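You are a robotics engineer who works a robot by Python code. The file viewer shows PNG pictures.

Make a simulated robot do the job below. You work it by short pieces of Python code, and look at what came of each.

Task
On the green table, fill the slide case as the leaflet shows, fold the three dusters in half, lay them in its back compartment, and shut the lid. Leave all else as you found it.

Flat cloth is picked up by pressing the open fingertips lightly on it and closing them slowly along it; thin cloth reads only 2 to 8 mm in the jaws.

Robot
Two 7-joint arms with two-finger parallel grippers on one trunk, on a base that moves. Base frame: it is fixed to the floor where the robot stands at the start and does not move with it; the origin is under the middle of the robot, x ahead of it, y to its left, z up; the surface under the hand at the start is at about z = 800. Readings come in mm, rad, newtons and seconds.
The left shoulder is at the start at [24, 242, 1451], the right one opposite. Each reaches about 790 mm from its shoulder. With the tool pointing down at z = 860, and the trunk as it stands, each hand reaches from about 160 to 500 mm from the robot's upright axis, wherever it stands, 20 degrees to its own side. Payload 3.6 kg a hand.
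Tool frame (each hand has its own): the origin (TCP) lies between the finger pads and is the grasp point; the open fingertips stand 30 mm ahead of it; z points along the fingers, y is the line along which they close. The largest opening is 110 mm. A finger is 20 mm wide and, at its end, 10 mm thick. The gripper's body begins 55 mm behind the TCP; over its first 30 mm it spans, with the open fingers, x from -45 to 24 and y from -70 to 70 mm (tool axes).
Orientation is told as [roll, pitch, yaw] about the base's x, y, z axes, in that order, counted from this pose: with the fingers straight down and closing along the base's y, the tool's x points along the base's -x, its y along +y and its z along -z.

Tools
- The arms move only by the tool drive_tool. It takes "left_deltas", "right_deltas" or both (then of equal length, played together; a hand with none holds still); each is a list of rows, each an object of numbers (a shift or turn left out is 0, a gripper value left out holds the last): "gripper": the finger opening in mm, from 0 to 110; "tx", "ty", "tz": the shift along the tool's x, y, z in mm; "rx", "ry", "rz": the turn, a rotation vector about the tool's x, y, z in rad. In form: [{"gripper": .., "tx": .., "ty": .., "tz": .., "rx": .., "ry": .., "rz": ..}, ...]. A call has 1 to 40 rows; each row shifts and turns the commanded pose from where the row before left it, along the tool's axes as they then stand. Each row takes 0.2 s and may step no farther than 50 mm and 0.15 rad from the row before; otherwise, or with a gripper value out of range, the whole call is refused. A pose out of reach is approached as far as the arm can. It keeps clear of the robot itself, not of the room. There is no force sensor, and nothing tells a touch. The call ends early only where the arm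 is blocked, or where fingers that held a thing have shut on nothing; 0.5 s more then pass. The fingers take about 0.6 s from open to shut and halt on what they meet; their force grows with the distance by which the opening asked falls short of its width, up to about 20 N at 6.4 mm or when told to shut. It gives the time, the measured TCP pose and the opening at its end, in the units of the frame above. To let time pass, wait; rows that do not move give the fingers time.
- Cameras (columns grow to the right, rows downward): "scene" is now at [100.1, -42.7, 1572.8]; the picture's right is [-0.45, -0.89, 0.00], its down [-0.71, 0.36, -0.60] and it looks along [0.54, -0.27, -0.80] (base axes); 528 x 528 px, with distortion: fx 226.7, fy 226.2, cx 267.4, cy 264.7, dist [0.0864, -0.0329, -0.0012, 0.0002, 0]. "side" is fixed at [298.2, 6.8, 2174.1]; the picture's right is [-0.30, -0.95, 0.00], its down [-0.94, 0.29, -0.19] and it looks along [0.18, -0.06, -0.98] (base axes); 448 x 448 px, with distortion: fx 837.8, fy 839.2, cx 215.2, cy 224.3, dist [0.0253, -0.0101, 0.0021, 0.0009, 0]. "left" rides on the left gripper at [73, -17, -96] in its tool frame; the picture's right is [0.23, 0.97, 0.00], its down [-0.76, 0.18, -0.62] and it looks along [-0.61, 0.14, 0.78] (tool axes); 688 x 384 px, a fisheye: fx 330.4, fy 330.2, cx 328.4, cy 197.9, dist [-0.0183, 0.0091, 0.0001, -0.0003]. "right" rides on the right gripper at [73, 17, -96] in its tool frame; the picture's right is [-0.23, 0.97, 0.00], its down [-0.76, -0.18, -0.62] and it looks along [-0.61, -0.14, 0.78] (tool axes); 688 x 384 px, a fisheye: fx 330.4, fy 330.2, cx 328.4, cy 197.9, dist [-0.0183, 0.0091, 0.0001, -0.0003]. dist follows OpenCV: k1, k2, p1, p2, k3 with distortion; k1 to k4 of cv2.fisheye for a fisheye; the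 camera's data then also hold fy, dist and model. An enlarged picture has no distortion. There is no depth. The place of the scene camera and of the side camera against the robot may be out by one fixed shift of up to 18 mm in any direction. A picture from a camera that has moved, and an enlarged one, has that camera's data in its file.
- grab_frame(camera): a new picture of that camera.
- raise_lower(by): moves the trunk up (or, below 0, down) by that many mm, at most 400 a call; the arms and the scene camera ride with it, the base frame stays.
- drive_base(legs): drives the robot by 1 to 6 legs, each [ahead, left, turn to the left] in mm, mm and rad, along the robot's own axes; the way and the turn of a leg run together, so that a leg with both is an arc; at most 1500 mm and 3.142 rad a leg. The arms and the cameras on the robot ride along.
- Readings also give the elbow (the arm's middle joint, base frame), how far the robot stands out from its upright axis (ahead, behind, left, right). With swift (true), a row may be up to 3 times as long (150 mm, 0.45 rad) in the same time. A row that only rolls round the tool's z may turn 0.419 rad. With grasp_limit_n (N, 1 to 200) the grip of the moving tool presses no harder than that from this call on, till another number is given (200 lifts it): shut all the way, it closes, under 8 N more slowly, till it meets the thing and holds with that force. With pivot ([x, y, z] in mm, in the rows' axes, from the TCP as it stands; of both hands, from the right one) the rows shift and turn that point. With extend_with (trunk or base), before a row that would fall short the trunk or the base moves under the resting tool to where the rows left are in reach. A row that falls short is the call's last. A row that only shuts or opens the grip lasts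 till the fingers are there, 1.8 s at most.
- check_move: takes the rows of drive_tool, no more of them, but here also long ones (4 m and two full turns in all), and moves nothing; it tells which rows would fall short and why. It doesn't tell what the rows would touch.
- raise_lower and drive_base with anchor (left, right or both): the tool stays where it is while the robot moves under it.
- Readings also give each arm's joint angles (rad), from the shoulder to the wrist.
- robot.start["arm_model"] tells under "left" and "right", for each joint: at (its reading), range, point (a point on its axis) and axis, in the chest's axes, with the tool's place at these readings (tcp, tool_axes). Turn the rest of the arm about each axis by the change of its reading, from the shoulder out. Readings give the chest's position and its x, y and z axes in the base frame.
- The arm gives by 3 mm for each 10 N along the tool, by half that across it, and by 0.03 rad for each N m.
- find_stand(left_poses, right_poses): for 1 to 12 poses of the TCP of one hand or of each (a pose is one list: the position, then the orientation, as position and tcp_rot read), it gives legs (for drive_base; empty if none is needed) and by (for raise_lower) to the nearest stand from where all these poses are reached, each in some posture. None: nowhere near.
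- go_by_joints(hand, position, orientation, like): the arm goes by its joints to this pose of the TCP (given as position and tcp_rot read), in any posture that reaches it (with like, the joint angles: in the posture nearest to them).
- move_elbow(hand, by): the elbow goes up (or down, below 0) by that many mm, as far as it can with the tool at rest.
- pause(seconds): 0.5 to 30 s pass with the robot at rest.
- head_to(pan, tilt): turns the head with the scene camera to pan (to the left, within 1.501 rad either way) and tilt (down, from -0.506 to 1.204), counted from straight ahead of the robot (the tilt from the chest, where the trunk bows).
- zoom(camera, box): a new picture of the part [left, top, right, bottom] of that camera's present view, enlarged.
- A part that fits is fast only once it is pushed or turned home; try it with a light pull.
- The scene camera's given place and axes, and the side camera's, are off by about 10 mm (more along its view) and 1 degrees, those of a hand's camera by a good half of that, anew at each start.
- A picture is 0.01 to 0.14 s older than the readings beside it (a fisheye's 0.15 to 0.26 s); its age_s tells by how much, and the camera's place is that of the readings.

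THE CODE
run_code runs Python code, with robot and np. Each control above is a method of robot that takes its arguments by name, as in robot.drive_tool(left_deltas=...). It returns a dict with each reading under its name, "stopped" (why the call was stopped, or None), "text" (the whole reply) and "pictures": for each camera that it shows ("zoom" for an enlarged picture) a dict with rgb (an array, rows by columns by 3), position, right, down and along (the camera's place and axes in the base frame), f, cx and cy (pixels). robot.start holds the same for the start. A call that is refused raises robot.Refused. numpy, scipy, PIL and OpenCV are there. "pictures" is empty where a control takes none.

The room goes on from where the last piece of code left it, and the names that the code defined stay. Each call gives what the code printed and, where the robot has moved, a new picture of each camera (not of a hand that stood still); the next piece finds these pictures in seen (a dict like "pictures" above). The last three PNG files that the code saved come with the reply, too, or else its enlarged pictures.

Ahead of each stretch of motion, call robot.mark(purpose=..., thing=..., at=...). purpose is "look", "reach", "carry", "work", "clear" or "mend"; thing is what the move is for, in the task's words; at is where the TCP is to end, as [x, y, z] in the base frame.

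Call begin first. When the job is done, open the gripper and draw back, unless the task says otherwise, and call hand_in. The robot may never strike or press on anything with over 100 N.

Request:
begin()

```text
The code runs in /workdir/runs/start0.
t: 0.0
left_position: [413.4, -7.3, 1110.1]
left_tcp_rot: [0.0, 0.0, 0.0]
left_gripper_width: 110.0
left_joint angles: [0.915, 0.099, -1.168, 1.464, 1.63, -2.189, 1.925]
left_elbow: [277.0, 246.2, 1265.9]
right_position: [235.5, -337.6, 1180.6]
right_tcp_rot: [0.0, 0.01, -0.002]
right_gripper_width: 110.0
right_joint angles: [0.019, 1.522, -0.347, 2.496, 1.791, -1.696, 1.477]
right_elbow: [52.0, -552.8, 1425.9]
trunk travel left (down, up): [-565.0, 199.0]
robot x, y, heading: [-3.4, -1.5, -0.003]
stands out: [470.0, 270.0, 310.0, 620.0]
chest position: [4.8, -0.4, 1451.1]
chest axes: [[0.9999, 0.0, -0.0124], [0.0, 1.0, 0.0002], [0.0124, -0.0002, 0.9999]]
head pan, tilt: [-0.468, 0.925]
at 0 s; pictures: scene, right, left, side
```

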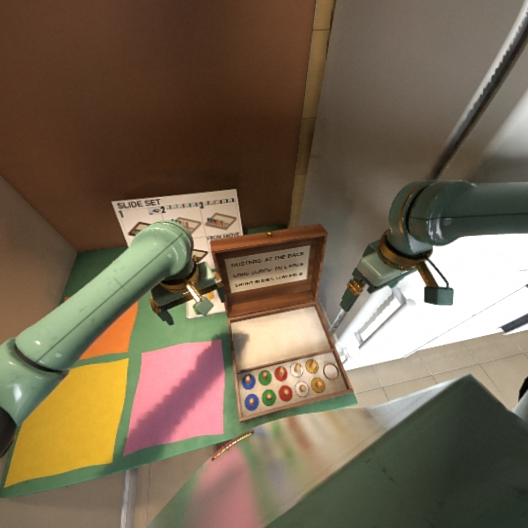

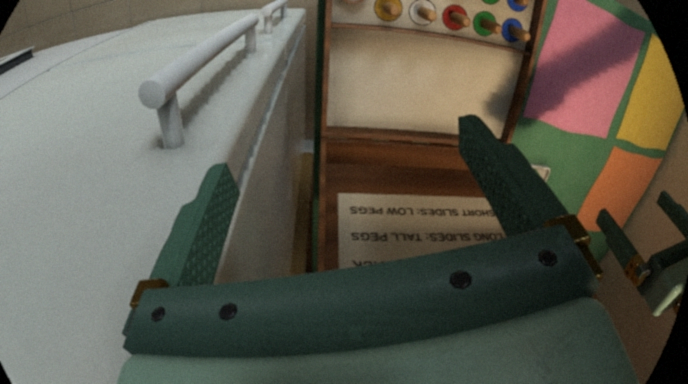

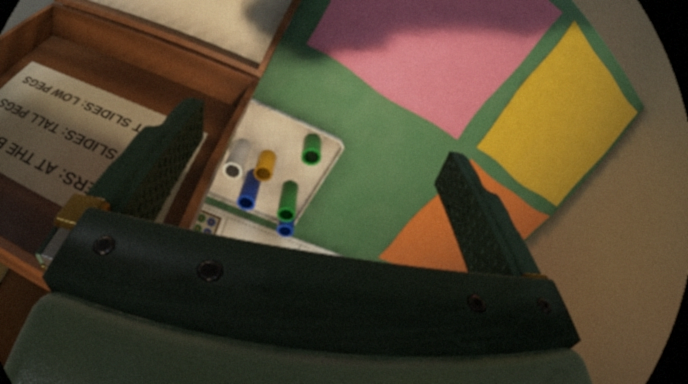

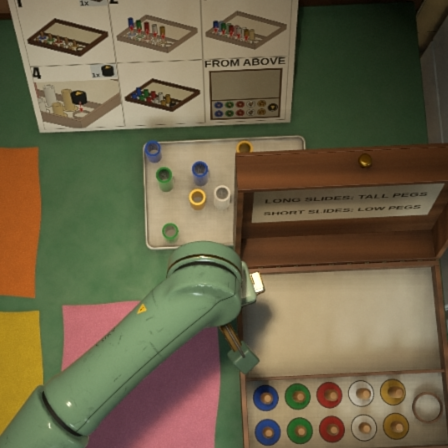

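```python
from PIL import Image
import cv2, json
print(robot.start.keys())
for k,v in robot.start.items():
    if k not in('pictures','text'): print(k, v)
for c,p in robot.start['pictures'].items():
    print(c, {k:(v if k!='rgb' else v.shape) for k,v in p.items()})
r=robot.zoom(camera='side', box=[10,0,310,140])
r=robot.zoom(camera='scene', box=[100,180,260,300])
r=robot.zoom(camera='side', box=[130,120,320,260])
print(r['text'])
```

```text
dict_keys(['stopped', 'text', 't', 'left_position', 'left_tcp_rot', 'left_gripper_width', 'left_joint angles', 'left_elbow', 'right_position', 'right_tcp_rot', 'right_gripper_width', 'right_joint angles', 'right_elbow', 'trunk travel left (down, up)', 'robot x, y, heading', 'stands out', 'chest position', 'chest axes', 'head pan, tilt', 'pictures', 'arm_model'])
stopped None
t 0.0
left_position [413.4, -7.3, 1110.1]
left_tcp_rot [0.0, 0.0, 0.0]
left_gripper_width 110.0
left_joint angles [0.915, 0.099, -1.168, 1.464, 1.63, -2.189, 1.925]
left_elbow [277.0, 246.2, 1265.9]
right_position [235.5, -337.6, 1180.6]
right_tcp_rot [0.0, 0.01, -0.002]
right_gripper_width 110.0
right_joint angles [0.019, 1.522, -0.347, 2.496, 1.791, -1.696, 1.477]
right_elbow [52.0, -552.8, 1425.9]
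trunk travel left (down, up) [-565.0, 199.0]
robot x, y, heading [-3.4, -1.5, -0.003]
stands out [470.0, 270.0, 310.0, 620.0]
chest position [4.8, -0.4, 1451.1]
chest axes [[0.9999, 0.0, -0.0124], [0.0, 1.0, 0.0002], [0.0124, -0.0002, 0.9999]]
head pan, tilt [-0.468, 0.925]
arm_model {'left': {'at': [0.91403, 0.10001, -1.1678, 1.4652, 1.63049, -2.18847, 1.92527], 'range': [[-1.15192, 2.96706], [-0.40143, 2.56563], [-2.56563, 2.56563], [0.03491, 2.51327], [-2.86234, 2.86234], [-2.86234, 2.86234], [-3.00197, 3.00197]], 'point': [[19.6, 174.0, 0.2], [19.6, 242.0, 0.2], [93.3, 251.3, -56.6], [274.6, 246.4, -181.8], [332.7, 169.2, -182.8], [409.8, -7.0, -145.7], [410.5, -7.0, -200.7]], 'axis': [[0.0, -1.0, 0.0002], [0.6103, 0.0002, 0.7922], [-0.7882, -0.0998, 0.6072], [-0.5303, -0.3904, -0.7526], [-0.3935, 0.8996, -0.1893], [-0.8185, 0.301, 0.4894], [-0.0132, 0.0001, 0.9999]], 'slides': [False, False, False, False, False, False, False], 'tcp': [412.3, -7.0, -335.7], 'tool_axes': [[-0.9999, 0.0004, -0.0132], [0.0004, 1.0, -0.0001], [0.0132, -0.0001, -0.9999]]}, 'right': {'at': [0.0192, 1.5221, -0.34784, 2.49669, 1.78984, -1.69646, 1.47672], 'range': [[-1.15192, 2.96706], [-0.40143, 2.56563], [-2.56563, 2.56563], [0.03491, 2.51327], [-2.86234, 2.86234], [-2.86234, 2.86234], [-3.00197, 3.00197]], 'point': [[19.6, -173.4, 0.3], [19.6, -241.4, 0.3], [19.6, -334.9, -4.2], [47.4, -552.6, -24.2], [121.9, -495.2, -46.9], [233.2, -337.0, -77.2], [233.3, -337.0, -132.2]], 'axis': [[0.0, -1.0, 0.0002], [-0.9998, 0.0, -0.0194], [0.0009, -0.9988, -0.0485], [0.3225, -0.0456, 0.9455], [0.5683, 0.8081, -0.1549], [0.8634, -0.0836, -0.4976], [0.0029, -0.0004, -1.0]], 'slides': [False, False, False, False, False, False, False], 'tcp': [233.7, -337.0, -267.2], 'tool_axes': [[-1.0, 0.0024, -0.0029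], [0.0024, 1.0, -0.0004], [0.0029, -0.0004, -1.0]]}}
scene {'position': array([ 100.1,  -42.7, 1572.8]), 'right': array([-0.4504, -0.8928,  0.    ]), 'down': array([-0.7128,  0.3597, -0.6021]), 'along': array([ 0.5376, -0.2712, -0.7984]), 'f': 226.7, 'cx': 267.4, 'cy': 264.7, 'fy': 226.2, 'dist': array([ 0.0864, -0.0329, -0.0012,  0.0002,  0.    ]), 'model': 'radial', 'age_s': 0.031, 'rgb': (528, 528, 3)}
right {'position': array([ 163.7, -321.6, 1277. ]), 'right': array([ 0.2294,  0.9733, -0.0028]), 'down': array([ 0.7676, -0.1791,  0.6154]), 'along': array([ 0.5985, -0.1434, -0.7882]), 'f': 330.4, 'cx': 328.4, 'cy': 197.9, 'fy': 330.2, 'dist': array([-0.0183,  0.0091,  0.0001, -0.0003]), 'model': 'fisheye', 'age_s': 0.204, 'rgb': (384, 688, 3)}
left {'position': array([ 340.5,  -24.7, 1206.1]), 'right': array([-2.268e-01,  9.739e-01, -3.000e-04]), 'down': array([0.7616, 0.1776, 0.6233]), 'along': array([ 0.6072,  0.1411, -0.782 ]), 'f': 330.4, 'cx': 328.4, 'cy': 197.9, 'fy': 330.2, 'dist': array([-0.0183,  0.0091,  0.0001, -0.0003]), 'model': 'fisheye', 'age_s': 0.176, 'rgb': (384, 688, 3)}
side {'position': array([ 298.2,    6.8, 2174.1]), 'right': array([-0.3006, -0.9538,  0.    ]), 'down': array([-0.9361,  0.295 , -0.1916]), 'along': array([ 0.1827, -0.0576, -0.9815]), 'f': 837.8, 'cx': 215.2, 'cy': 224.3, 'fy': 839.2, 'dist': array([ 0.0253, -0.0101,  0.0021,  0.0009,  0.    ]), 'model': 'radial', 'age_s': 0.065, 'rgb': (448, 448, 3)}
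2.36 times; it has an f, cx and cy of its own
at 0 s; pictures: 002_zoom.png, 003_zoom.png, 004_zoom.png
```

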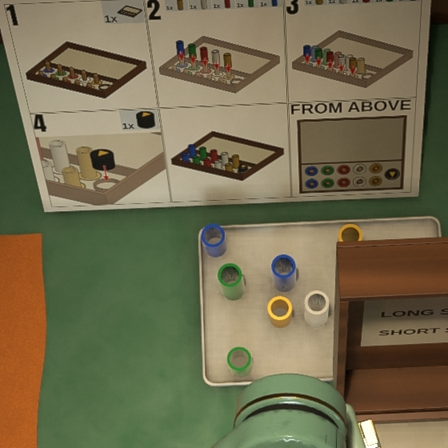

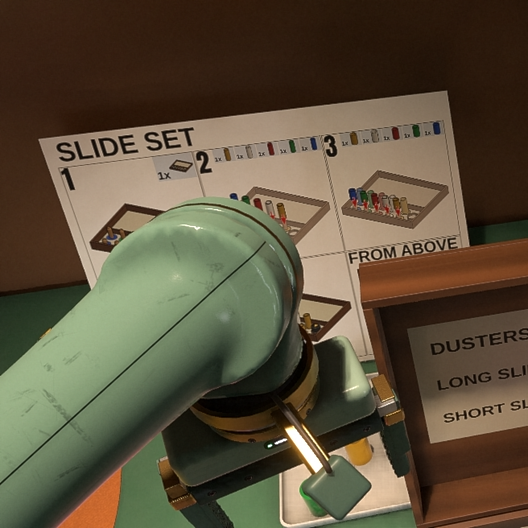

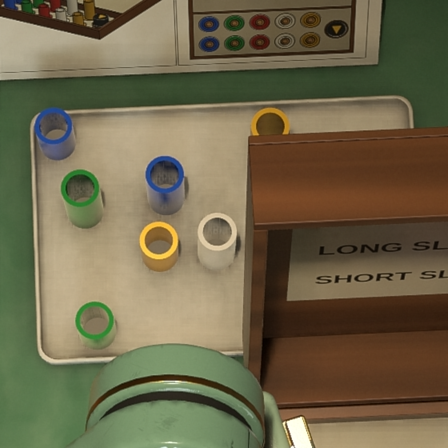

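```python
r=robot.zoom(camera='side', box=[20,55,120,135])
r=robot.zoom(camera='side', box=[110,0,210,80])
r=robot.zoom(camera='side', box=[195,0,300,125])
```

```text
at 0 s; pictures: 005_zoom.png, 006_zoom.png, 007_zoom.png
```

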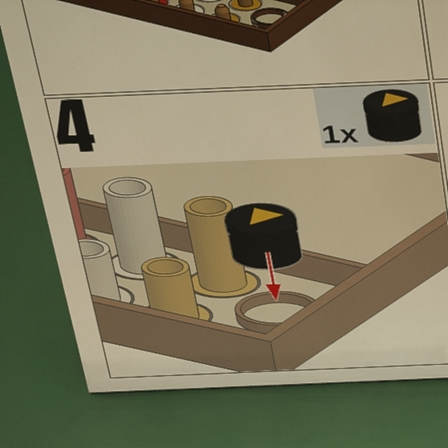

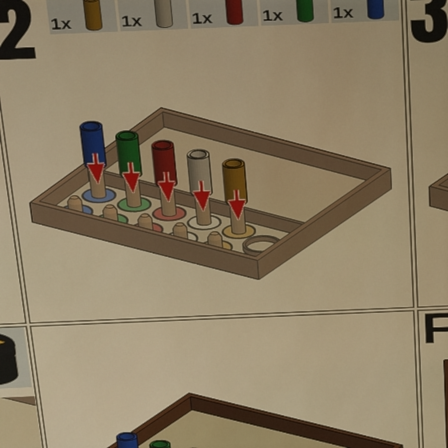

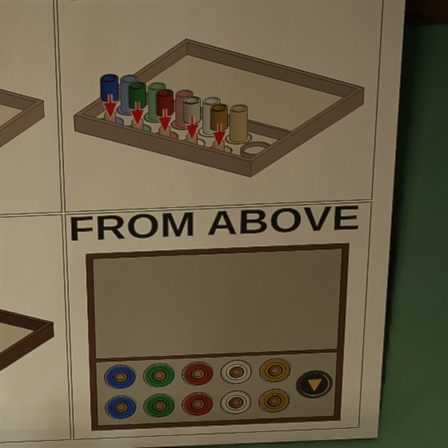

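```python
r=robot.zoom(camera='side', box=[235,340,448,448])
r=robot.zoom(camera='scene', box=[225,335,360,425])
r=robot.zoom(camera='scene', box=[155,185,245,245])
```

```text
at 0 s; pictures: 008_zoom.png, 009_zoom.png, 010_zoom.png
```

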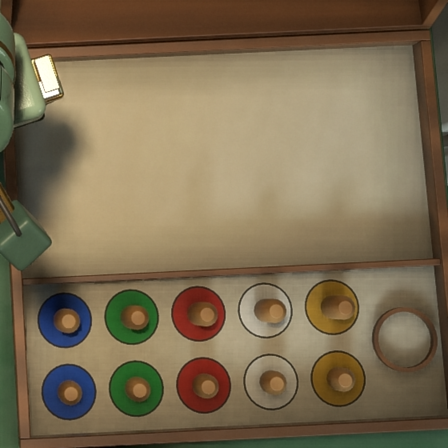

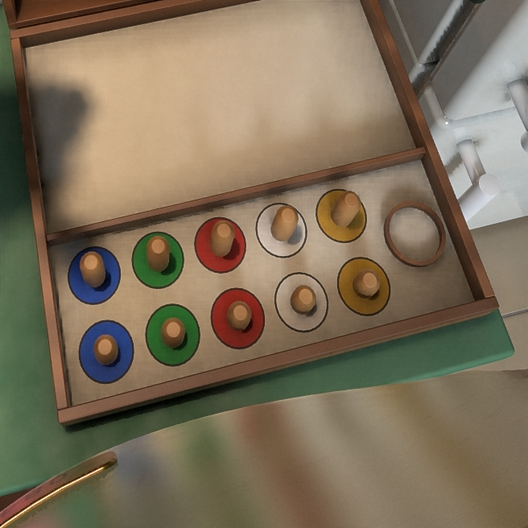

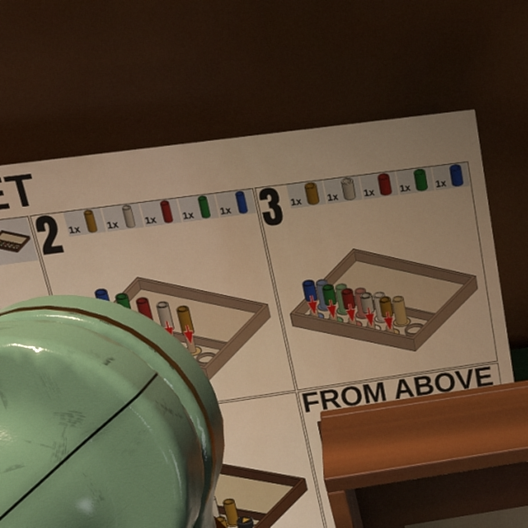

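```python
import numpy as np, cv2
from scipy.spatial.transform import Rotation as Rot
np.set_printoptions(precision=1, suppress=True, linewidth=160)
def Kof(p): return np.array([[p['f'],0,p['cx']],[0,p.get('fy',p['f']),p['cy']],[0,0,1.]])
def Rof(p): return np.stack([p['right'],p['down'],p['along']],1)
def ray(p,u,v):
    pt=np.array([[[u,v]]],float); m=p.get('model')
    if m=='fisheye': n=cv2.fisheye.undistortPoints(pt,Kof(p),np.array(p['dist'],float))[0,0]
    elif m=='radial' and p.get('dist') is not None: n=cv2.undistortPointsIter(pt,Kof(p),np.array(p['dist'],float),None,None,(3,100,1e-9))[0,0]
    else: n=np.array([(u-p['cx'])/p['f'],(v-p['cy'])/p.get('fy',p['f'])])
    d=Rof(p)@np.array([n[0],n[1],1.]); return np.array(p['position'],float), d/np.linalg.norm(d)
def onz(p,u,v,z):
    o,d=ray(p,u,v); return o+d*(z-o[2])/d[2]
def proj(p,X):
    X=np.atleast_2d(np.array(X,float)); c=(X-p['position'])@Rof(p); m=p.get('model')
    if m=='fisheye':
        r=np.hypot(c[:,0],c[:,1]); th=np.arctan2(r,c[:,2]); k=p['dist']
        td=th*(1+k[0]*th**2+k[1]*th**4+k[2]*th**6+k[3]*th**8); s=td/np.maximum(r,1e-9)
        return np.stack([p['f']*c[:,0]*s+p['cx'],p['fy']*c[:,1]*s+p['cy']],1)
    if m=='radial' and p.get('dist') is not None:
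        return cv2.projectPoints(c.reshape(-1,1,3),np.zeros(3),np.zeros(3),Kof(p),np.array(p['dist'],float))[0][:,0]
    return np.stack([p['f']*c[:,0]/c[:,2]+p['cx'],p.get('fy',p['f'])*c[:,1]/c[:,2]+p['cy']],1)
def tri(*obs):
    A=np.zeros((3,3));b=np.zeros(3);rs=[]
    for p,u,v in obs:
        o,d=ray(p,u,v);M=np.eye(3)-np.outer(d,d);A+=M;b+=M@o;rs.append((o,M))
    X=np.linalg.solve(A,b); return X,[round(float(np.linalg.norm(M@(X-o))),1) for o,M in rs]
P0=robot.start['pictures']
def show(img,name,scale=1,box=None):
    im=Image.fromarray(np.asarray(img).astype('uint8'))
    if box: im=im.crop(box)
    if scale!=1: im=im.resize((int(im.width*scale),int(im.height*scale)),Image.BICUBIC)
    im.save(name)
z=robot.zoom(camera='side', box=[235,340,448,448])['pictures']['zoom']
print({k:v for k,v in z.items() if k!='rgb'})
sc,sd=P0['scene'],P0['side']
for n,(u,v) in dict(caseFL=(241,420),caseFR=(353,391),caseBL=(229,319),caseBR=(318,302),pinkBL=(141,352),pinkBR=(221,340),pinkFR=(224,434),pinkFL=(123,455),yBR=(128,359),yFR=(113,462),yFL=(4,486),tabFR=(357,404),tabFL=(0,497),tabBR=(289,226),tabBL=(77,251)).items():
    print(n,onz(sc,u,v,800))
for n,(u,v) in dict(trayBL=(143,140),trayBR=(305,136),trayFL=(146,249),pinkBL=(63,305),orBR=(39,147),orFR=(35,297),yBR=(39,311),caseBL=(243,275),caseBR=(440,266),leafL=(39,132),leafR=(291,121)).items():
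    print(n,onz(sd,u,v,800))
print(tri((sc,141,352),(sd,63,305)))
print(tri((sc,128,359),(sd,39,311)))
print('lidtopL',tri((sc,210,241),(sd,236,153)))
print('knob',tri((sc,269,233),(sd,365,160)))
```

```text
{'position': array([ 298.2,    6.8, 2174.1]), 'right': array([-0.3, -1. ,  0. ]), 'down': array([-0.9,  0.3, -0.2]), 'along': array([ 0.2, -0.1, -1. ]), 'f': 1768.0, 'cx': -41.6, 'cy': -44.8, 'age_s': 0.065}
caseFL [173.2   2.  800. ]
caseFR [  90.3 -319.7  800. ]
caseBL [463.8 -71.5 800. ]
caseBR [ 376.4 -396.1  800. ]
pinkBL [487.9 219.1 800. ]
pinkBR [405.6 -21.  800. ]
pinkFR [166.2  53.7 800. ]
pinkFL [244.6 294.  800. ]
yBR [484.3 257.6 800. ]
yFR [241.6 317.4 800. ]
yFL [306.7 565.6 800. ]
tabFR [  60.3 -308.4  800. ]
tabFL [285.8 576.9 800. ]
tabBR [ 784.6 -506.1  800. ]
tabBL [1052.6  390.1  800. ]
trayBL [730.5  -0.4 800. ]
trayBR [ 654.1 -266.   800. ]
trayFL [548.8  48.4 800. ]
pinkBL [500.8 204.5 800. ]
orBR [771.8 171.8 800. ]
orFR [527.3 244.7 800. ]
yBR [503.2 244.4 800. ]
caseBL [459. -92. 800.]
caseBR [ 375.9 -406.8  800. ]
leafL [797.4 164.9 800. ]
leafR [ 686.6 -251.7  800. ]
(array([498. , 214.5, 788.5]), [9.5, 9.5])
(array([501.3, 257.6, 776.1]), [10.6, 10.6])
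lidtopL (array([ 587. , -106.4, 1079.5]), [7.4, 7.4])
knob (array([ 523.5, -267.4, 1095.2]), [5.4, 5.4])
at 0 s; pictures: 011_zoom.png
```

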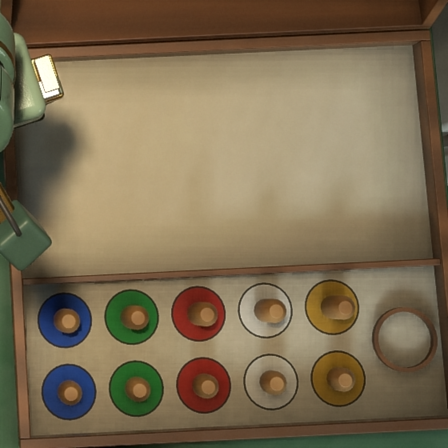

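```python
np.set_printoptions(precision=2, suppress=True, linewidth=160)
zt=robot.zoom(camera='side', box=[130,120,320,260])['pictures']['zoom']
L0=P0['left']; R0=P0['right']
show(L0['rgb'],'a.png',5,(190,90,370,260))
S={'gS':((95,321),(311,156)),'yS':((159,243),(264,173)),'wL':((217,232),(233,170)),'bL':((165,174),(246,202)),'gL':((80,188),(287,214)),'bS':((54,126),(285,231))}
for k,(a,b) in S.items(): print(k,tri((zt,*a),(L0,*b)))
show(R0['rgb'],'b.png',4,(310,0,560,160))
zs=robot.zoom(camera='scene', box=[225,335,360,425])['pictures']['zoom']
zp=z
for k,(a,b) in {'bL':((67,321),(93,262)),'yL':((343,309),(351,200)),'bS':((70,394),(106,344)),'yS':((345,381),(369,282)),'ring':((404,339),(415,232))}.items():
    print(k,tri((zp,*a),(zs,*b)))
for pos in ([650,-50,870],[700,-10,870],[670,-170,870],[620,-200,870],[200,-50,870],[150,-290,870]):
    print(pos, robot.find_stand(left_poses=[pos+[0,0,-0.26]])['text'])
```

```text
gS (array([554.99,   2.04, 852.28]), [0.7, 0.7])
yS (array([594.31, -54.5 , 851.35]), [1.9, 1.9])
wL (array([586.57, -93.47, 867.26]), [2.0, 2.0])
bL (array([635.69, -72.25, 867.29]), [1.6, 1.6])
gL (array([643.03, -14.1 , 868.63]), [1.5, 1.5])
bS (array([696.6 , -10.69, 847.86]), [0.9, 0.9])
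bL (array([257.79, -62.25, 799.78]), [5.2, 5.2])
yL (array([ 204.58, -269.36,  790.3 ]), [3.6, 3.6])
bS (array([204.53, -48.21, 785.66]), [5.3, 5.3])
yS (array([ 149.47, -259.59,  748.24]), [4.6, 4.6])
ring (array([ 164.69, -318.73,  737.24]), [3.4, 3.4])
[650, -50, 870] legs: [[0.0, 0.0, -1.047]]
by: -200.0
[700, -10, 870] legs: [[0.0, 0.0, -1.047]]
by: -300.0
[670, -170, 870] legs: [[0.0, 0.0, -1.047]]
by: -300.0
[620, -200, 870] legs: [[0.0, 0.0, -1.047]]
by: -300.0
[200, -50, 870] legs: []
by: -100.0
[150, -290, 870] legs: [[0.0, 0.0, -0.524]]
by: -300.0
at 0 s; pictures: scene, side, a.png, b.png
```

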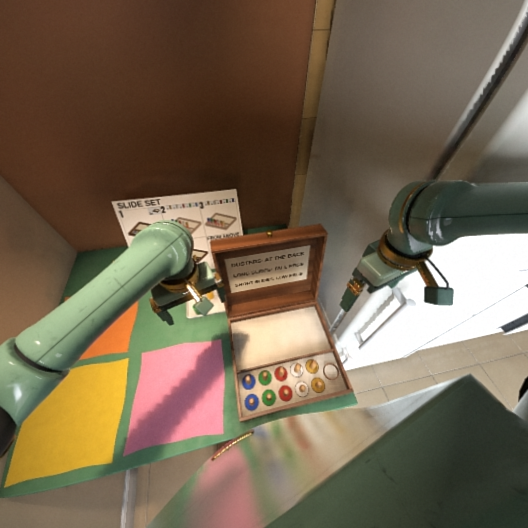

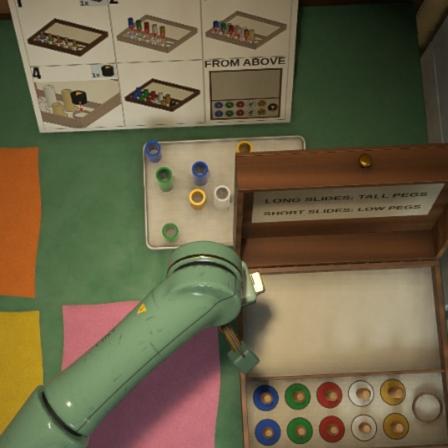

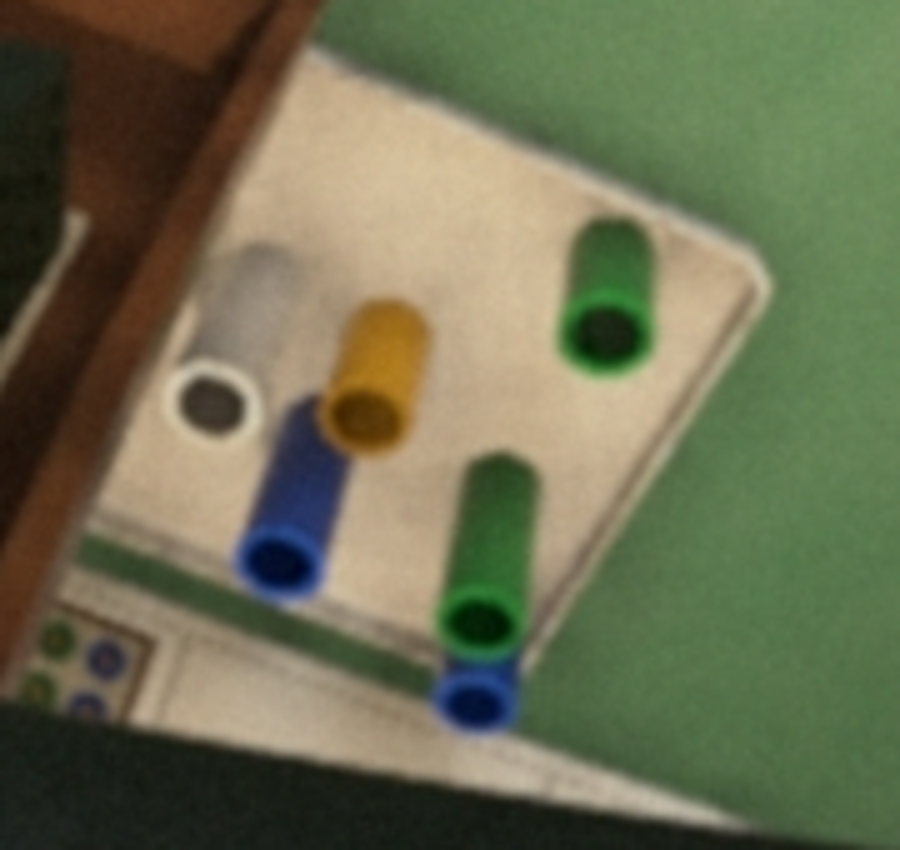

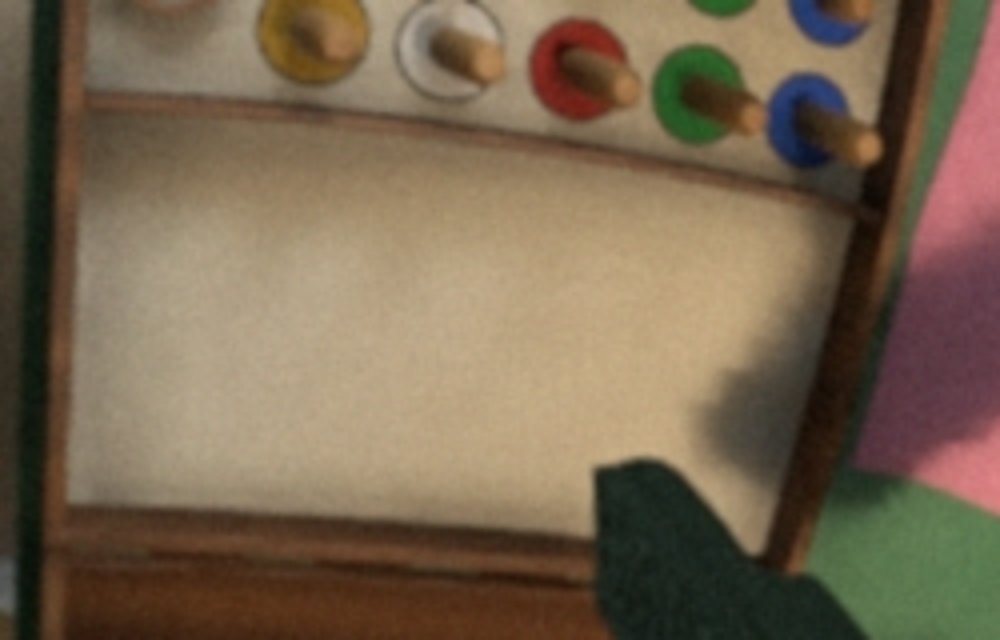

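```python
r=robot.zoom(camera='scene', box=[0,400,200,528])
r=robot.zoom(camera='scene', box=[300,220,528,440])
r=robot.zoom(camera='right', box=[0,0,400,300])
for n,(u,v) in dict(fr1=(350,369),fr2=(528,336),bar1=(131,470),bar2=(127,527)).items(): print(n,onz(sc,u,v,0))
print('handle top',tri((sc,335,322),(R0,152,93)))
```

```text
fr1 [ 182.6  -670.07    0.  ]
fr2 [ -166.8  -1865.71     0.  ]
bar1 [314.41 613.42   0.  ]
bar2 [117.05 658.12   0.  ]
handle top (array([  43.7 ,   93.58, 1881.3 ]), [17.6, 17.6])
at 0 s; pictures: 021_zoom.png, 022_zoom.png, 023_zoom.png
```

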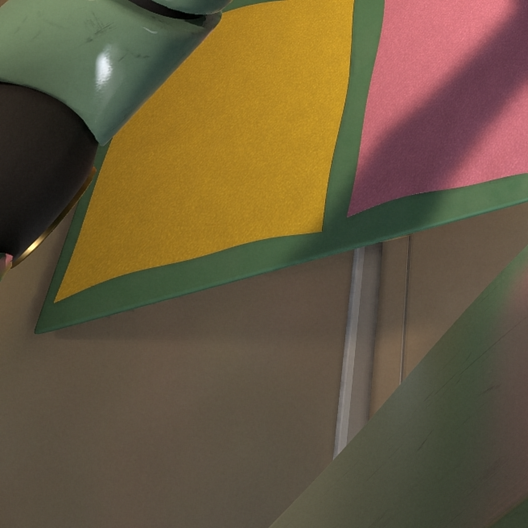

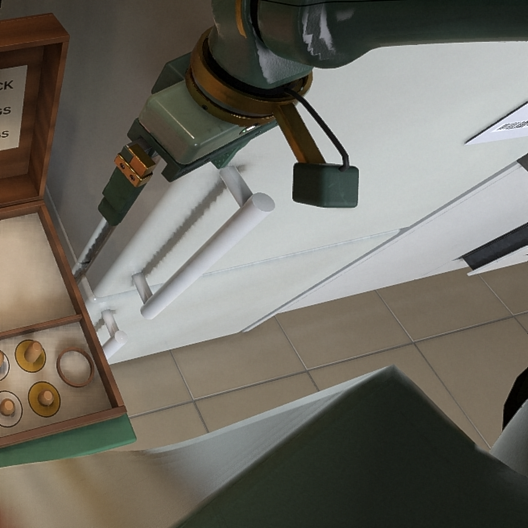

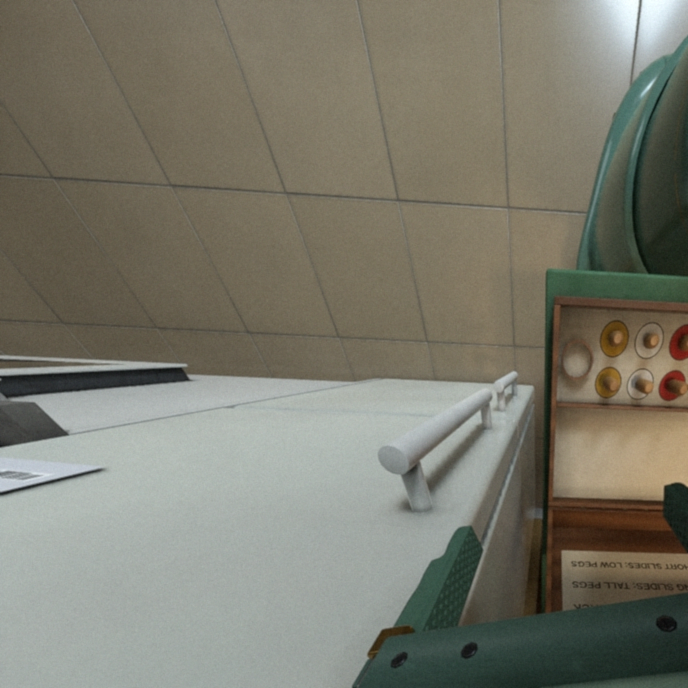

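```python
import time
t0=time.time()
for zz in (860,600,400):
    for x in (520,560,600,640,680,720,780):
        r=robot.find_stand(left_poses=[[x,242,zz,0,0,0]])
        print(zz,x,r['text'].replace('\n',' | '))
print(time.time()-t0)
r=robot.check_move(left_deltas=[dict(tx=-200,ty=100,tz=240)])
print(r['text'])
```

```text
860 520 legs: [] | by: -300.0
860 560 legs: [] | by: -300.0
860 600 legs: [] | by: -400.0
860 640 legs: [] | by: -500.0
860 680 legs: [[75.0, 75.0, 0.0], [0.0, 0.0, -0.262]] | by: -300.0
860 720 legs: [[75.0, 75.0, 0.0], [0.0, 0.0, -0.524]] | by: -300.0
860 780 legs: [[75.0, 75.0, 0.0], [0.0, 0.0, -1.047]] | by: -300.0
600 520 legs: [] | by: -400.0
600 560 legs: [] | by: -500.0
600 600 legs: [] | by: -500.0
600 640 legs: [] | by: -500.0
600 680 legs: [] | by: -500.0
600 720 legs: [] | by: -500.0
600 780 legs: [[0.0, 225.0, 0.0], [0.0, 0.0, -1.047]] | by: -400.0
400 520 legs: [] | by: -500.0
400 560 legs: [] | by: -500.0
400 600 legs: [] | by: -500.0
400 640 legs: [[-75.0, 225.0, 0.0], [0.0, 0.0, -1.047]] | by: -500.0
400 680 legs: [[0.0, 375.0, 0.0], [0.0, 0.0, -1.571]] | by: -500.0
400 720 legs: None | by: None
400 780 legs: None | by: None
3.0897040367126465
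left hand would fall short: row 1 (row 1: the arm is stretched; short by 150.0 mm and 0.0 rad; the last pose is in reach with the trunk moved by -300.0 mm; with extend_with the robot looks for a place from which the rows are in reach)
at 0 s; pictures: scene, side
```

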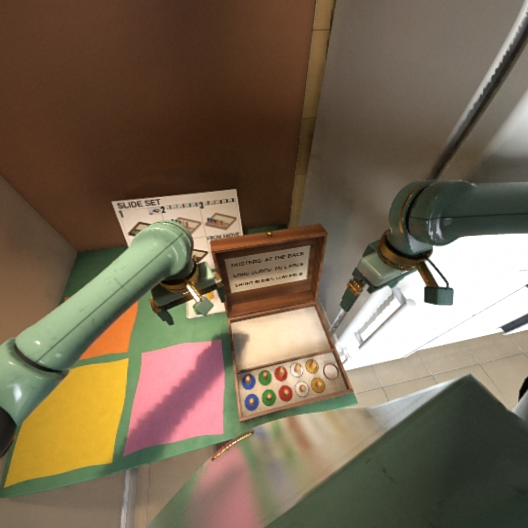

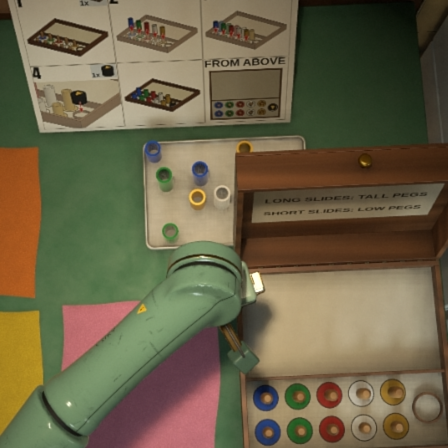

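```python
AM=robot.start['arm_model']
R0T=np.diag([-1.,1,-1])
def rpy2R(r): return Rot.from_euler('xyz',r).as_matrix()@R0T
def R2rpy(R): return Rot.from_matrix(R@R0T.T).as_euler('xyz')
def Rz(a): return Rot.from_rotvec([0,0,a]).as_matrix()
class Arm:
    def __init__(s,side):
        m=AM[side]; s.q0=np.array(m['at']); s.pt=np.array(m['point']); ax=np.array(m['axis']); s.ax=ax/np.linalg.norm(ax,axis=1)[:,None]
        s.tcp=np.array(m['tcp']); s.R=Rot.from_matrix(np.array(m['tool_axes']).T).as_matrix(); s.rng=np.array(m['range'])
    def fk(s,q):
        R=np.eye(3); t=np.zeros(3); P=[];A=[]
        for i in range(7):
            p=R@s.pt[i]+t; a=R@s.ax[i]; P.append(p);A.append(a)
            th=q[i]-s.q0[i]; K=np.array([[0,-a[2],a[1]],[a[2],0,-a[0]],[-a[1],a[0],0]]); Ri=np.eye(3)+np.sin(th)*K+(1-np.cos(th))*K@K
            R=Ri@R; t=Ri@(t-p)+p
        return R@s.tcp+t, R@s.R, np.array(P), np.array(A)
    def ik(s,p,R,q,it=80,pref=None):
        q=np.array(q,float)
        for k in range(it):
            pp,RR,P,A=s.fk(q)
            e=np.r_[(p-pp)/300, Rot.from_matrix(R@RR.T).as_rotvec()]
            J=np.vstack([np.cross(A,pp-P).T/300,A.T])
            Ji=J.T@np.linalg.inv(J@J.T+2e-3*np.eye(6))
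            dq=Ji@e
            if pref is not None and k<it-15: dq+=(np.eye(7)-Ji@J)@(pref-q)*0.3
            n=np.abs(dq).max()
            if n>0.3: dq*=0.3/n
            q=np.clip(q+dq,s.rng[:,0]+0.03,s.rng[:,1]-0.03)
            if pref is None and np.linalg.norm(e)<1e-4: break
        pp,RR,P,A=s.fk(q)
        return q, np.linalg.norm(p-pp), np.linalg.norm(Rot.from_matrix(R@RR.T).as_rotvec())
ARM={'left':Arm('left'),'right':Arm('right')}
for side in ARM:
    p,R,P,A=ARM[side].fk(np.zeros(7)); print(side,p,'\n',P,'\n',A,'\n',R)
TH=np.radians(-15)
def T2B(a,l,z=0): return Rz(TH)@np.array([a,l,z],float)
def B2T(p): return Rz(-TH)@np.array(p,float)
for n,p in dict(gS=[554.99,2.04,852],yS=[594.3,-54.5,851],wL=[586.6,-93.5,867],bL=[635.7,-72.3,867],gL=[643,-14.1,868],bS=[696.6,-10.7,848],yL=onz(zt,270,124,867),lid=[587,-106.4,1079.5],knob=[523.5,-267.4,1095]).items(): print(n,B2T(p))
for n,(u,v) in dict(bL=(64,320),yL=(332,307),bS=(69,390),yS=(338,378),ring=(402,338),cFL=(19,445),cBL=(8,55),cBR=(428,42),divL=(24,279),divR=(438,263)).items(): print(n,B2T(onz(zp,u,v,808)))
for n,(u,v) in dict(trayBL=(143,140),trayBR=(305,136),trayFL=(146,249),pinkBL=(63,305),orBR=(39,147),orFR=(35,297),yBR=(39,311),leafL=(39,132),leafR=(291,121)).items():
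    print(n,B2T(onz(sd,u,v,800)))
```

```text
left [  19.97  241.78 -789.77] 
 [[  19.6   174.      0.2 ]
 [  19.61  242.      0.19]
 [  19.63  241.96  -93.32]
 [  48.89  241.94 -311.75]
 [  19.77  241.85 -403.88]
 [  19.87  241.83 -599.76]
 [  19.9   241.79 -654.76]] 
 [[ 0.   -1.    0.  ]
 [ 1.    0.    0.  ]
 [-0.    0.    1.  ]
 [ 0.   -1.    0.  ]
 [-0.    0.    1.  ]
 [-0.   -0.87  0.5 ]
 [-0.    0.    1.  ]] 
 [[-1. -0.  0.]
 [-0.  1. -0.]
 [-0. -0. -1.]]
right [  19.68 -241.4  -789.77] 
 [[  19.6  -173.4     0.3 ]
 [  19.6  -241.4     0.3 ]
 [  19.53 -241.46  -93.31]
 [  48.73 -241.48 -311.74]
 [  19.55 -241.44 -403.99]
 [  19.62 -241.49 -599.77]
 [  19.64 -241.44 -654.77]] 
 [[ 0.   -1.    0.  ]
 [-1.    0.   -0.  ]
 [ 0.   -0.   -1.  ]
 [-0.   -1.    0.  ]
 [ 0.   -0.   -1.  ]
 [-0.   -0.87 -0.5 ]
 [ 0.   -0.   -1.  ]] 
 [[-1.  0.  0.]
 [ 0.  1. -0.]
 [-0. -0. -1.]]
gS [535.55 145.61 852.  ]
yS [588.16 101.17 851.  ]
wL [590.81  61.51 867.  ]
bL [632.75  94.69 867.  ]
gL [624.74 152.8  868.  ]
bS [675.63 169.96 848.  ]
yL [665.3   19.76 867.  ]
lid [ 594.54   49.15 1079.5 ]
knob [ 574.87 -122.8  1095.  ]
bL [268.17   4.51 808.  ]
yL [ 268.97 -198.93  808.  ]
bS [216.58   3.59 808.  ]
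yS [ 216.54 -199.04  808.  ]
ring [ 243.76 -249.83  808.  ]
cFL [178.32  43.11 808.  ]
cBL [471.87  36.98 808.  ]
cBR [ 467.83 -290.73  808.  ]
divL [299.97  33.21 808.  ]
divR [ 298.22 -282.32  808.  ]
trayBL [705.66 188.69 800.  ]
trayBR [700.67 -87.6  800.  ]
trayFL [517.54 188.73 800.  ]
pinkBL [430.82 327.1  800.  ]
orBR [701.01 365.7  800.  ]
orFR [445.99 372.87 800.  ]
yBR [422.79 366.36 800.  ]
leafL [727.56 365.62 800.  ]
leafR [728.34 -65.37 800.  ]
at 0 s; pictures: none, as the robot has not moved
```

```python
z22=robot.zoom(camera='scene', box=[300,220,528,440])['pictures']['zoom']
z23=robot.zoom(camera='right', box=[0,0,400,300])['pictures']['zoom']
for n,a,b in [('handle top',(262,202),(393,460)),('post top',(232,172),(420,505)),('handle bottom',(147,312),(488,393)),('case FR',(126,412),(553,297))]:
    X,e=tri((z22,*a),(z23,*b)); print(n,B2T(X),e)
print('fridge corner floor',B2T(onz(z23,533,385,0)))
zl=robot.zoom(camera='scene', box=[100,180,260,300])['pictures']['zoom']
zl2=robot.zoom(camera='side', box=[195,0,300,125])['pictures']['zoom']
X,e=tri((zl,357,265),(zl2,73,228)); print('FROM',B2T(X),e)
X,e=tri((zl,437,182),(zl2,364,88)); print('pic3',B2T(X),e)
def stand(a,l,hd,by):
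    o=T2B(a,l,1451+by); R=Rz(hd)
    return o+R@np.array([8,1,0]),R
def toolR(psi,tilt=0,lean_dir=None):
    # psi: yaw in the table frame (0: camera toward the table's front); tilt: top of the tool leans toward table direction lean_dir (rad from +a)
    R=Rz(TH+psi)@R0T
    if tilt:
        d=Rz(TH+lean_dir)@np.array([1.,0,0]); R=Rot.from_rotvec(np.cross([0,0,1],d)*tilt).as_matrix()@R
    return R
def solve(side,ch,p,R,q,pref=None):
    return ARM[side].ik(ch[1].T@(p-ch[0]),ch[1].T@R,q,pref=pref)
q0=ARM['left'].q0
d=np.radians
for (a,l,hd,by) in [(-20,40,-45,-250),(-30,60,-55,-250),(-20,0,-45,-280)]:
    ch=stand(a,l,d(hd),by); print('STAND',a,l,hd,by,'shoulder',B2T(ch[0]+ch[1]@np.array([19.6,242,0])))
    for n,pt in dict(gL=(625,153,875),bS=(676,170,860),peg1=(268,4,880),peg2=(216,4,860),peg5=(216,-199,860)).items():
        for psi in (0,-45,-90):
            q,e1,e2=solve('left',ch,T2B(*pt),toolR(d(psi)),q0,pref=q0)
            P=ARM['left'].fk(q)[2]
            print(n,psi,q,round(e1,1),round(e2,2),'elbow',B2T(ch[0]+ch[1]@P[3]).round())
```

```text
handle top [ 280.5  -353.88 1136.97] [8.8, 8.8]
post top [ 299.56 -331.58 1158.6 ] [4.7, 4.7]
handle bottom [ 295.18 -386.03  747.4 ] [6.8, 6.8]
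case FR [ 176.7  -277.26  807.86] [9.7, 9.7]
fridge corner floor [ 351.92 -355.02    0.  ]
FROM [812.93  82.97 858.83] [6.2, 6.2]
pic3 [829.7  -37.92 960.59] [12.6, 12.6]
STAND -20 40 -45 -250 shoulder [ 125.4   236.64 1201.  ]
gL 0 [ 0.86  0.81 -0.77  1.23  1.7  -1.98  1.38] 0.0 0.0 elbow [ 394.  327. 1067.]
gL -45 [ 0.84  0.8  -0.73  1.23  1.69 -2.    0.6 ] 0.0 0.0 elbow [ 392.  325. 1062.]
gL -90 [ 0.82  0.79 -0.7   1.23  1.67 -2.02 -0.19] 0.0 0.0 elbow [ 391.  323. 1059.]
bS 0 [ 1.01  0.7  -0.85  0.81  1.61 -1.82  1.07] 0.0 0.0 elbow [ 412.  283. 1083.]
bS -45 [ 1.01  0.7  -0.84  0.81  1.61 -1.83  0.28] 0.0 0.0 elbow [ 412.  283. 1082.]
bS -90 [ 1.    0.69 -0.83  0.81  1.61 -1.83 -0.5 ] 0.0 0.0 elbow [ 411.  283. 1082.]
peg1 0 [ 0.88  0.61 -1.38  2.29  1.77 -2.18  2.86] 0.0 0.0 elbow [ 388.  265. 1033.]
peg1 -45 [ 0.83  0.6  -1.32  2.29  1.79 -2.25  2.09] 0.0 0.0 elbow [ 381.  266. 1022.]
peg1 -90 [ 0.76  0.59 -1.25  2.29  1.81 -2.34  1.32] 0.0 0.0 elbow [ 370.  268. 1008.]
peg2 0 [ 0.85  0.52 -1.51  2.33  1.67 -2.2   2.97] 0.0 0.04 elbow [ 376.  242. 1014.]
peg2 -45 [ 0.78  0.52 -1.45  2.33  1.69 -2.27  2.24] 0.0 0.0 elbow [ 366.  247. 1001.]
peg2 -90 [ 0.74  0.51 -1.4   2.33  1.71 -2.33  1.46] 0.0 0.0 elbow [359. 249. 992.]
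peg5 0 [ 0.89 -0.07 -1.35  1.55  1.65 -2.21  2.77] 0.0 0.0 elbow [ 312.   71. 1012.]
peg5 -45 [ 0.87 -0.07 -1.33  1.55  1.65 -2.24  1.99] 0.0 0.0 elbow [ 308.   72. 1007.]
peg5 -90 [ 0.85 -0.08 -1.31  1.55  1.64 -2.27  1.21] 0.0 0.0 elbow [ 304.   73. 1002.]
STAND -30 60 -55 -250 shoulder [ 147.34  228.41 1201.  ]
gL 0 [ 0.7   1.06 -0.73  1.37  1.78 -1.86  1.43] 0.0 0.0 elbow [ 413.  349. 1086.]
gL -45 [ 0.66  1.03 -0.64  1.37  1.76 -1.91  0.65] 0.0 0.0 elbow [ 410.  346. 1077.]
gL -90 [ 0.62  1.   -0.56  1.37  1.74 -1.96 -0.12] 0.0 0.0 elbow [ 407.  343. 1068.]
bS 0 [ 0.82  0.95 -0.74  1.01  1.7  -1.82  1.17] 0.0 0.0 elbow [ 425.  311. 1082.]
bS -45 [ 0.81  0.94 -0.71  1.01  1.68 -1.83  0.39] 0.0 0.0 elbow [ 424.  310. 1079.]
bS -90 [ 0.8   0.93 -0.68  1.01  1.67 -1.85 -0.39] 0.0 0.0 elbow [ 423.  309. 1077.]
peg1 0 [ 0.83  0.74 -1.32  2.35  1.75 -2.16  2.94] 0.0 0.0 elbow [ 414.  252. 1038.]
peg1 -45 [ 0.78  0.73 -1.27  2.35  1.76 -2.21  2.16] 0.0 0.0 elbow [ 408.  254. 1029.]
peg1 -90 [ 0.72  0.71 -1.2   2.35  1.78 -2.28  1.39] 0.0 0.0 elbow [ 400.  256. 1017.]
peg2 0 [ 0.84  0.63 -1.49  2.38  1.64 -2.14  2.97] 0.1 0.13 elbow [ 405.  222. 1023.]
peg2 -45 [ 0.74  0.62 -1.4   2.38  1.67 -2.25  2.33] 0.0 0.0 elbow [ 392.  230. 1005.]
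peg2 -90 [ 0.71  0.62 -1.36  2.38  1.68 -2.29  1.55] 0.0 0.0 elbow [387. 232. 999.]
peg5 0 [ 0.91  0.07 -1.31  1.61  1.67 -2.19  2.85] 0.0 0.0 elbow [ 336.   62. 1014.]
peg5 -45 [ 0.88  0.06 -1.28  1.61  1.67 -2.23  2.07] 0.0 0.0 elbow [ 331.   63. 1008.]
peg5 -90 [ 0.85  0.05 -1.24  1.61  1.66 -2.27  1.29] 0.0 0.0 elbow [ 325.   65. 1002.]
STAND -20 0 -45 -280 shoulder [ 125.4   196.64 1171.  ]
gL 0 [ 0.84  0.92 -0.72  1.3   1.8  -2.04  1.39] 0.0 0.0 elbow [ 388.  319. 1051.]
gL -45 [ 0.8   0.89 -0.64  1.3   1.77 -2.1   0.61] 0.0 0.0 elbow [ 386.  314. 1043.]
gL -90 [ 0.77  0.86 -0.57  1.3   1.75 -2.15 -0.16] 0.0 0.0 elbow [ 384.  310. 1034.]
bS 0 [ 0.98  0.81 -0.78  0.91  1.68 -1.93  1.09] 0.0 0.0 elbow [ 407.  277. 1061.]
bS -45 [ 0.98  0.8  -0.76  0.91  1.67 -1.94  0.31] 0.0 0.0 elbow [ 407.  276. 1059.]
bS -90 [ 0.97  0.79 -0.74  0.91  1.66 -1.95 -0.48] 0.0 0.0 elbow [ 407.  276. 1058.]
peg1 0 [ 0.96  0.75 -1.39  2.45  1.86 -2.17  2.9 ] 0.0 0.0 elbow [ 400.  259. 1034.]
peg1 -45 [ 0.9   0.74 -1.32  2.45  1.88 -2.24  2.13] 0.0 0.0 elbow [ 393.  261. 1021.]
peg1 -90 [ 0.81  0.72 -1.23  2.45  1.93 -2.35  1.38] 0.0 0.0 elbow [ 382.  262. 1004.]
peg2 0 [ 1.02  0.64 -1.62  2.48  1.71 -2.09  2.97] 5.6 0.09 elbow [ 404.  224. 1030.]
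peg2 -45 [ 0.86  0.64 -1.47  2.48  1.78 -2.28  2.33] 5.4 0.02 elbow [384. 234. 998.]
peg2 -90 [ 0.8   0.63 -1.41  2.48  1.81 -2.36  1.56] 5.3 0.02 elbow [375. 237. 986.]
peg5 0 [ 1.02  0.06 -1.44  1.78  1.82 -2.19  2.93] 0.0 0.0 elbow [ 354.   53. 1012.]
peg5 -45 [ 0.96  0.05 -1.39  1.78  1.82 -2.28  2.17] 0.0 0.0 elbow [344.  55. 997.]
peg5 -90 [ 0.9   0.03 -1.32  1.78  1.83 -2.39  1.41] 0.0 0.0 elbow [332.  57. 981.]
at 0 s; pictures: 048_zoom.png, 049_zoom.png, 050_zoom.png
```

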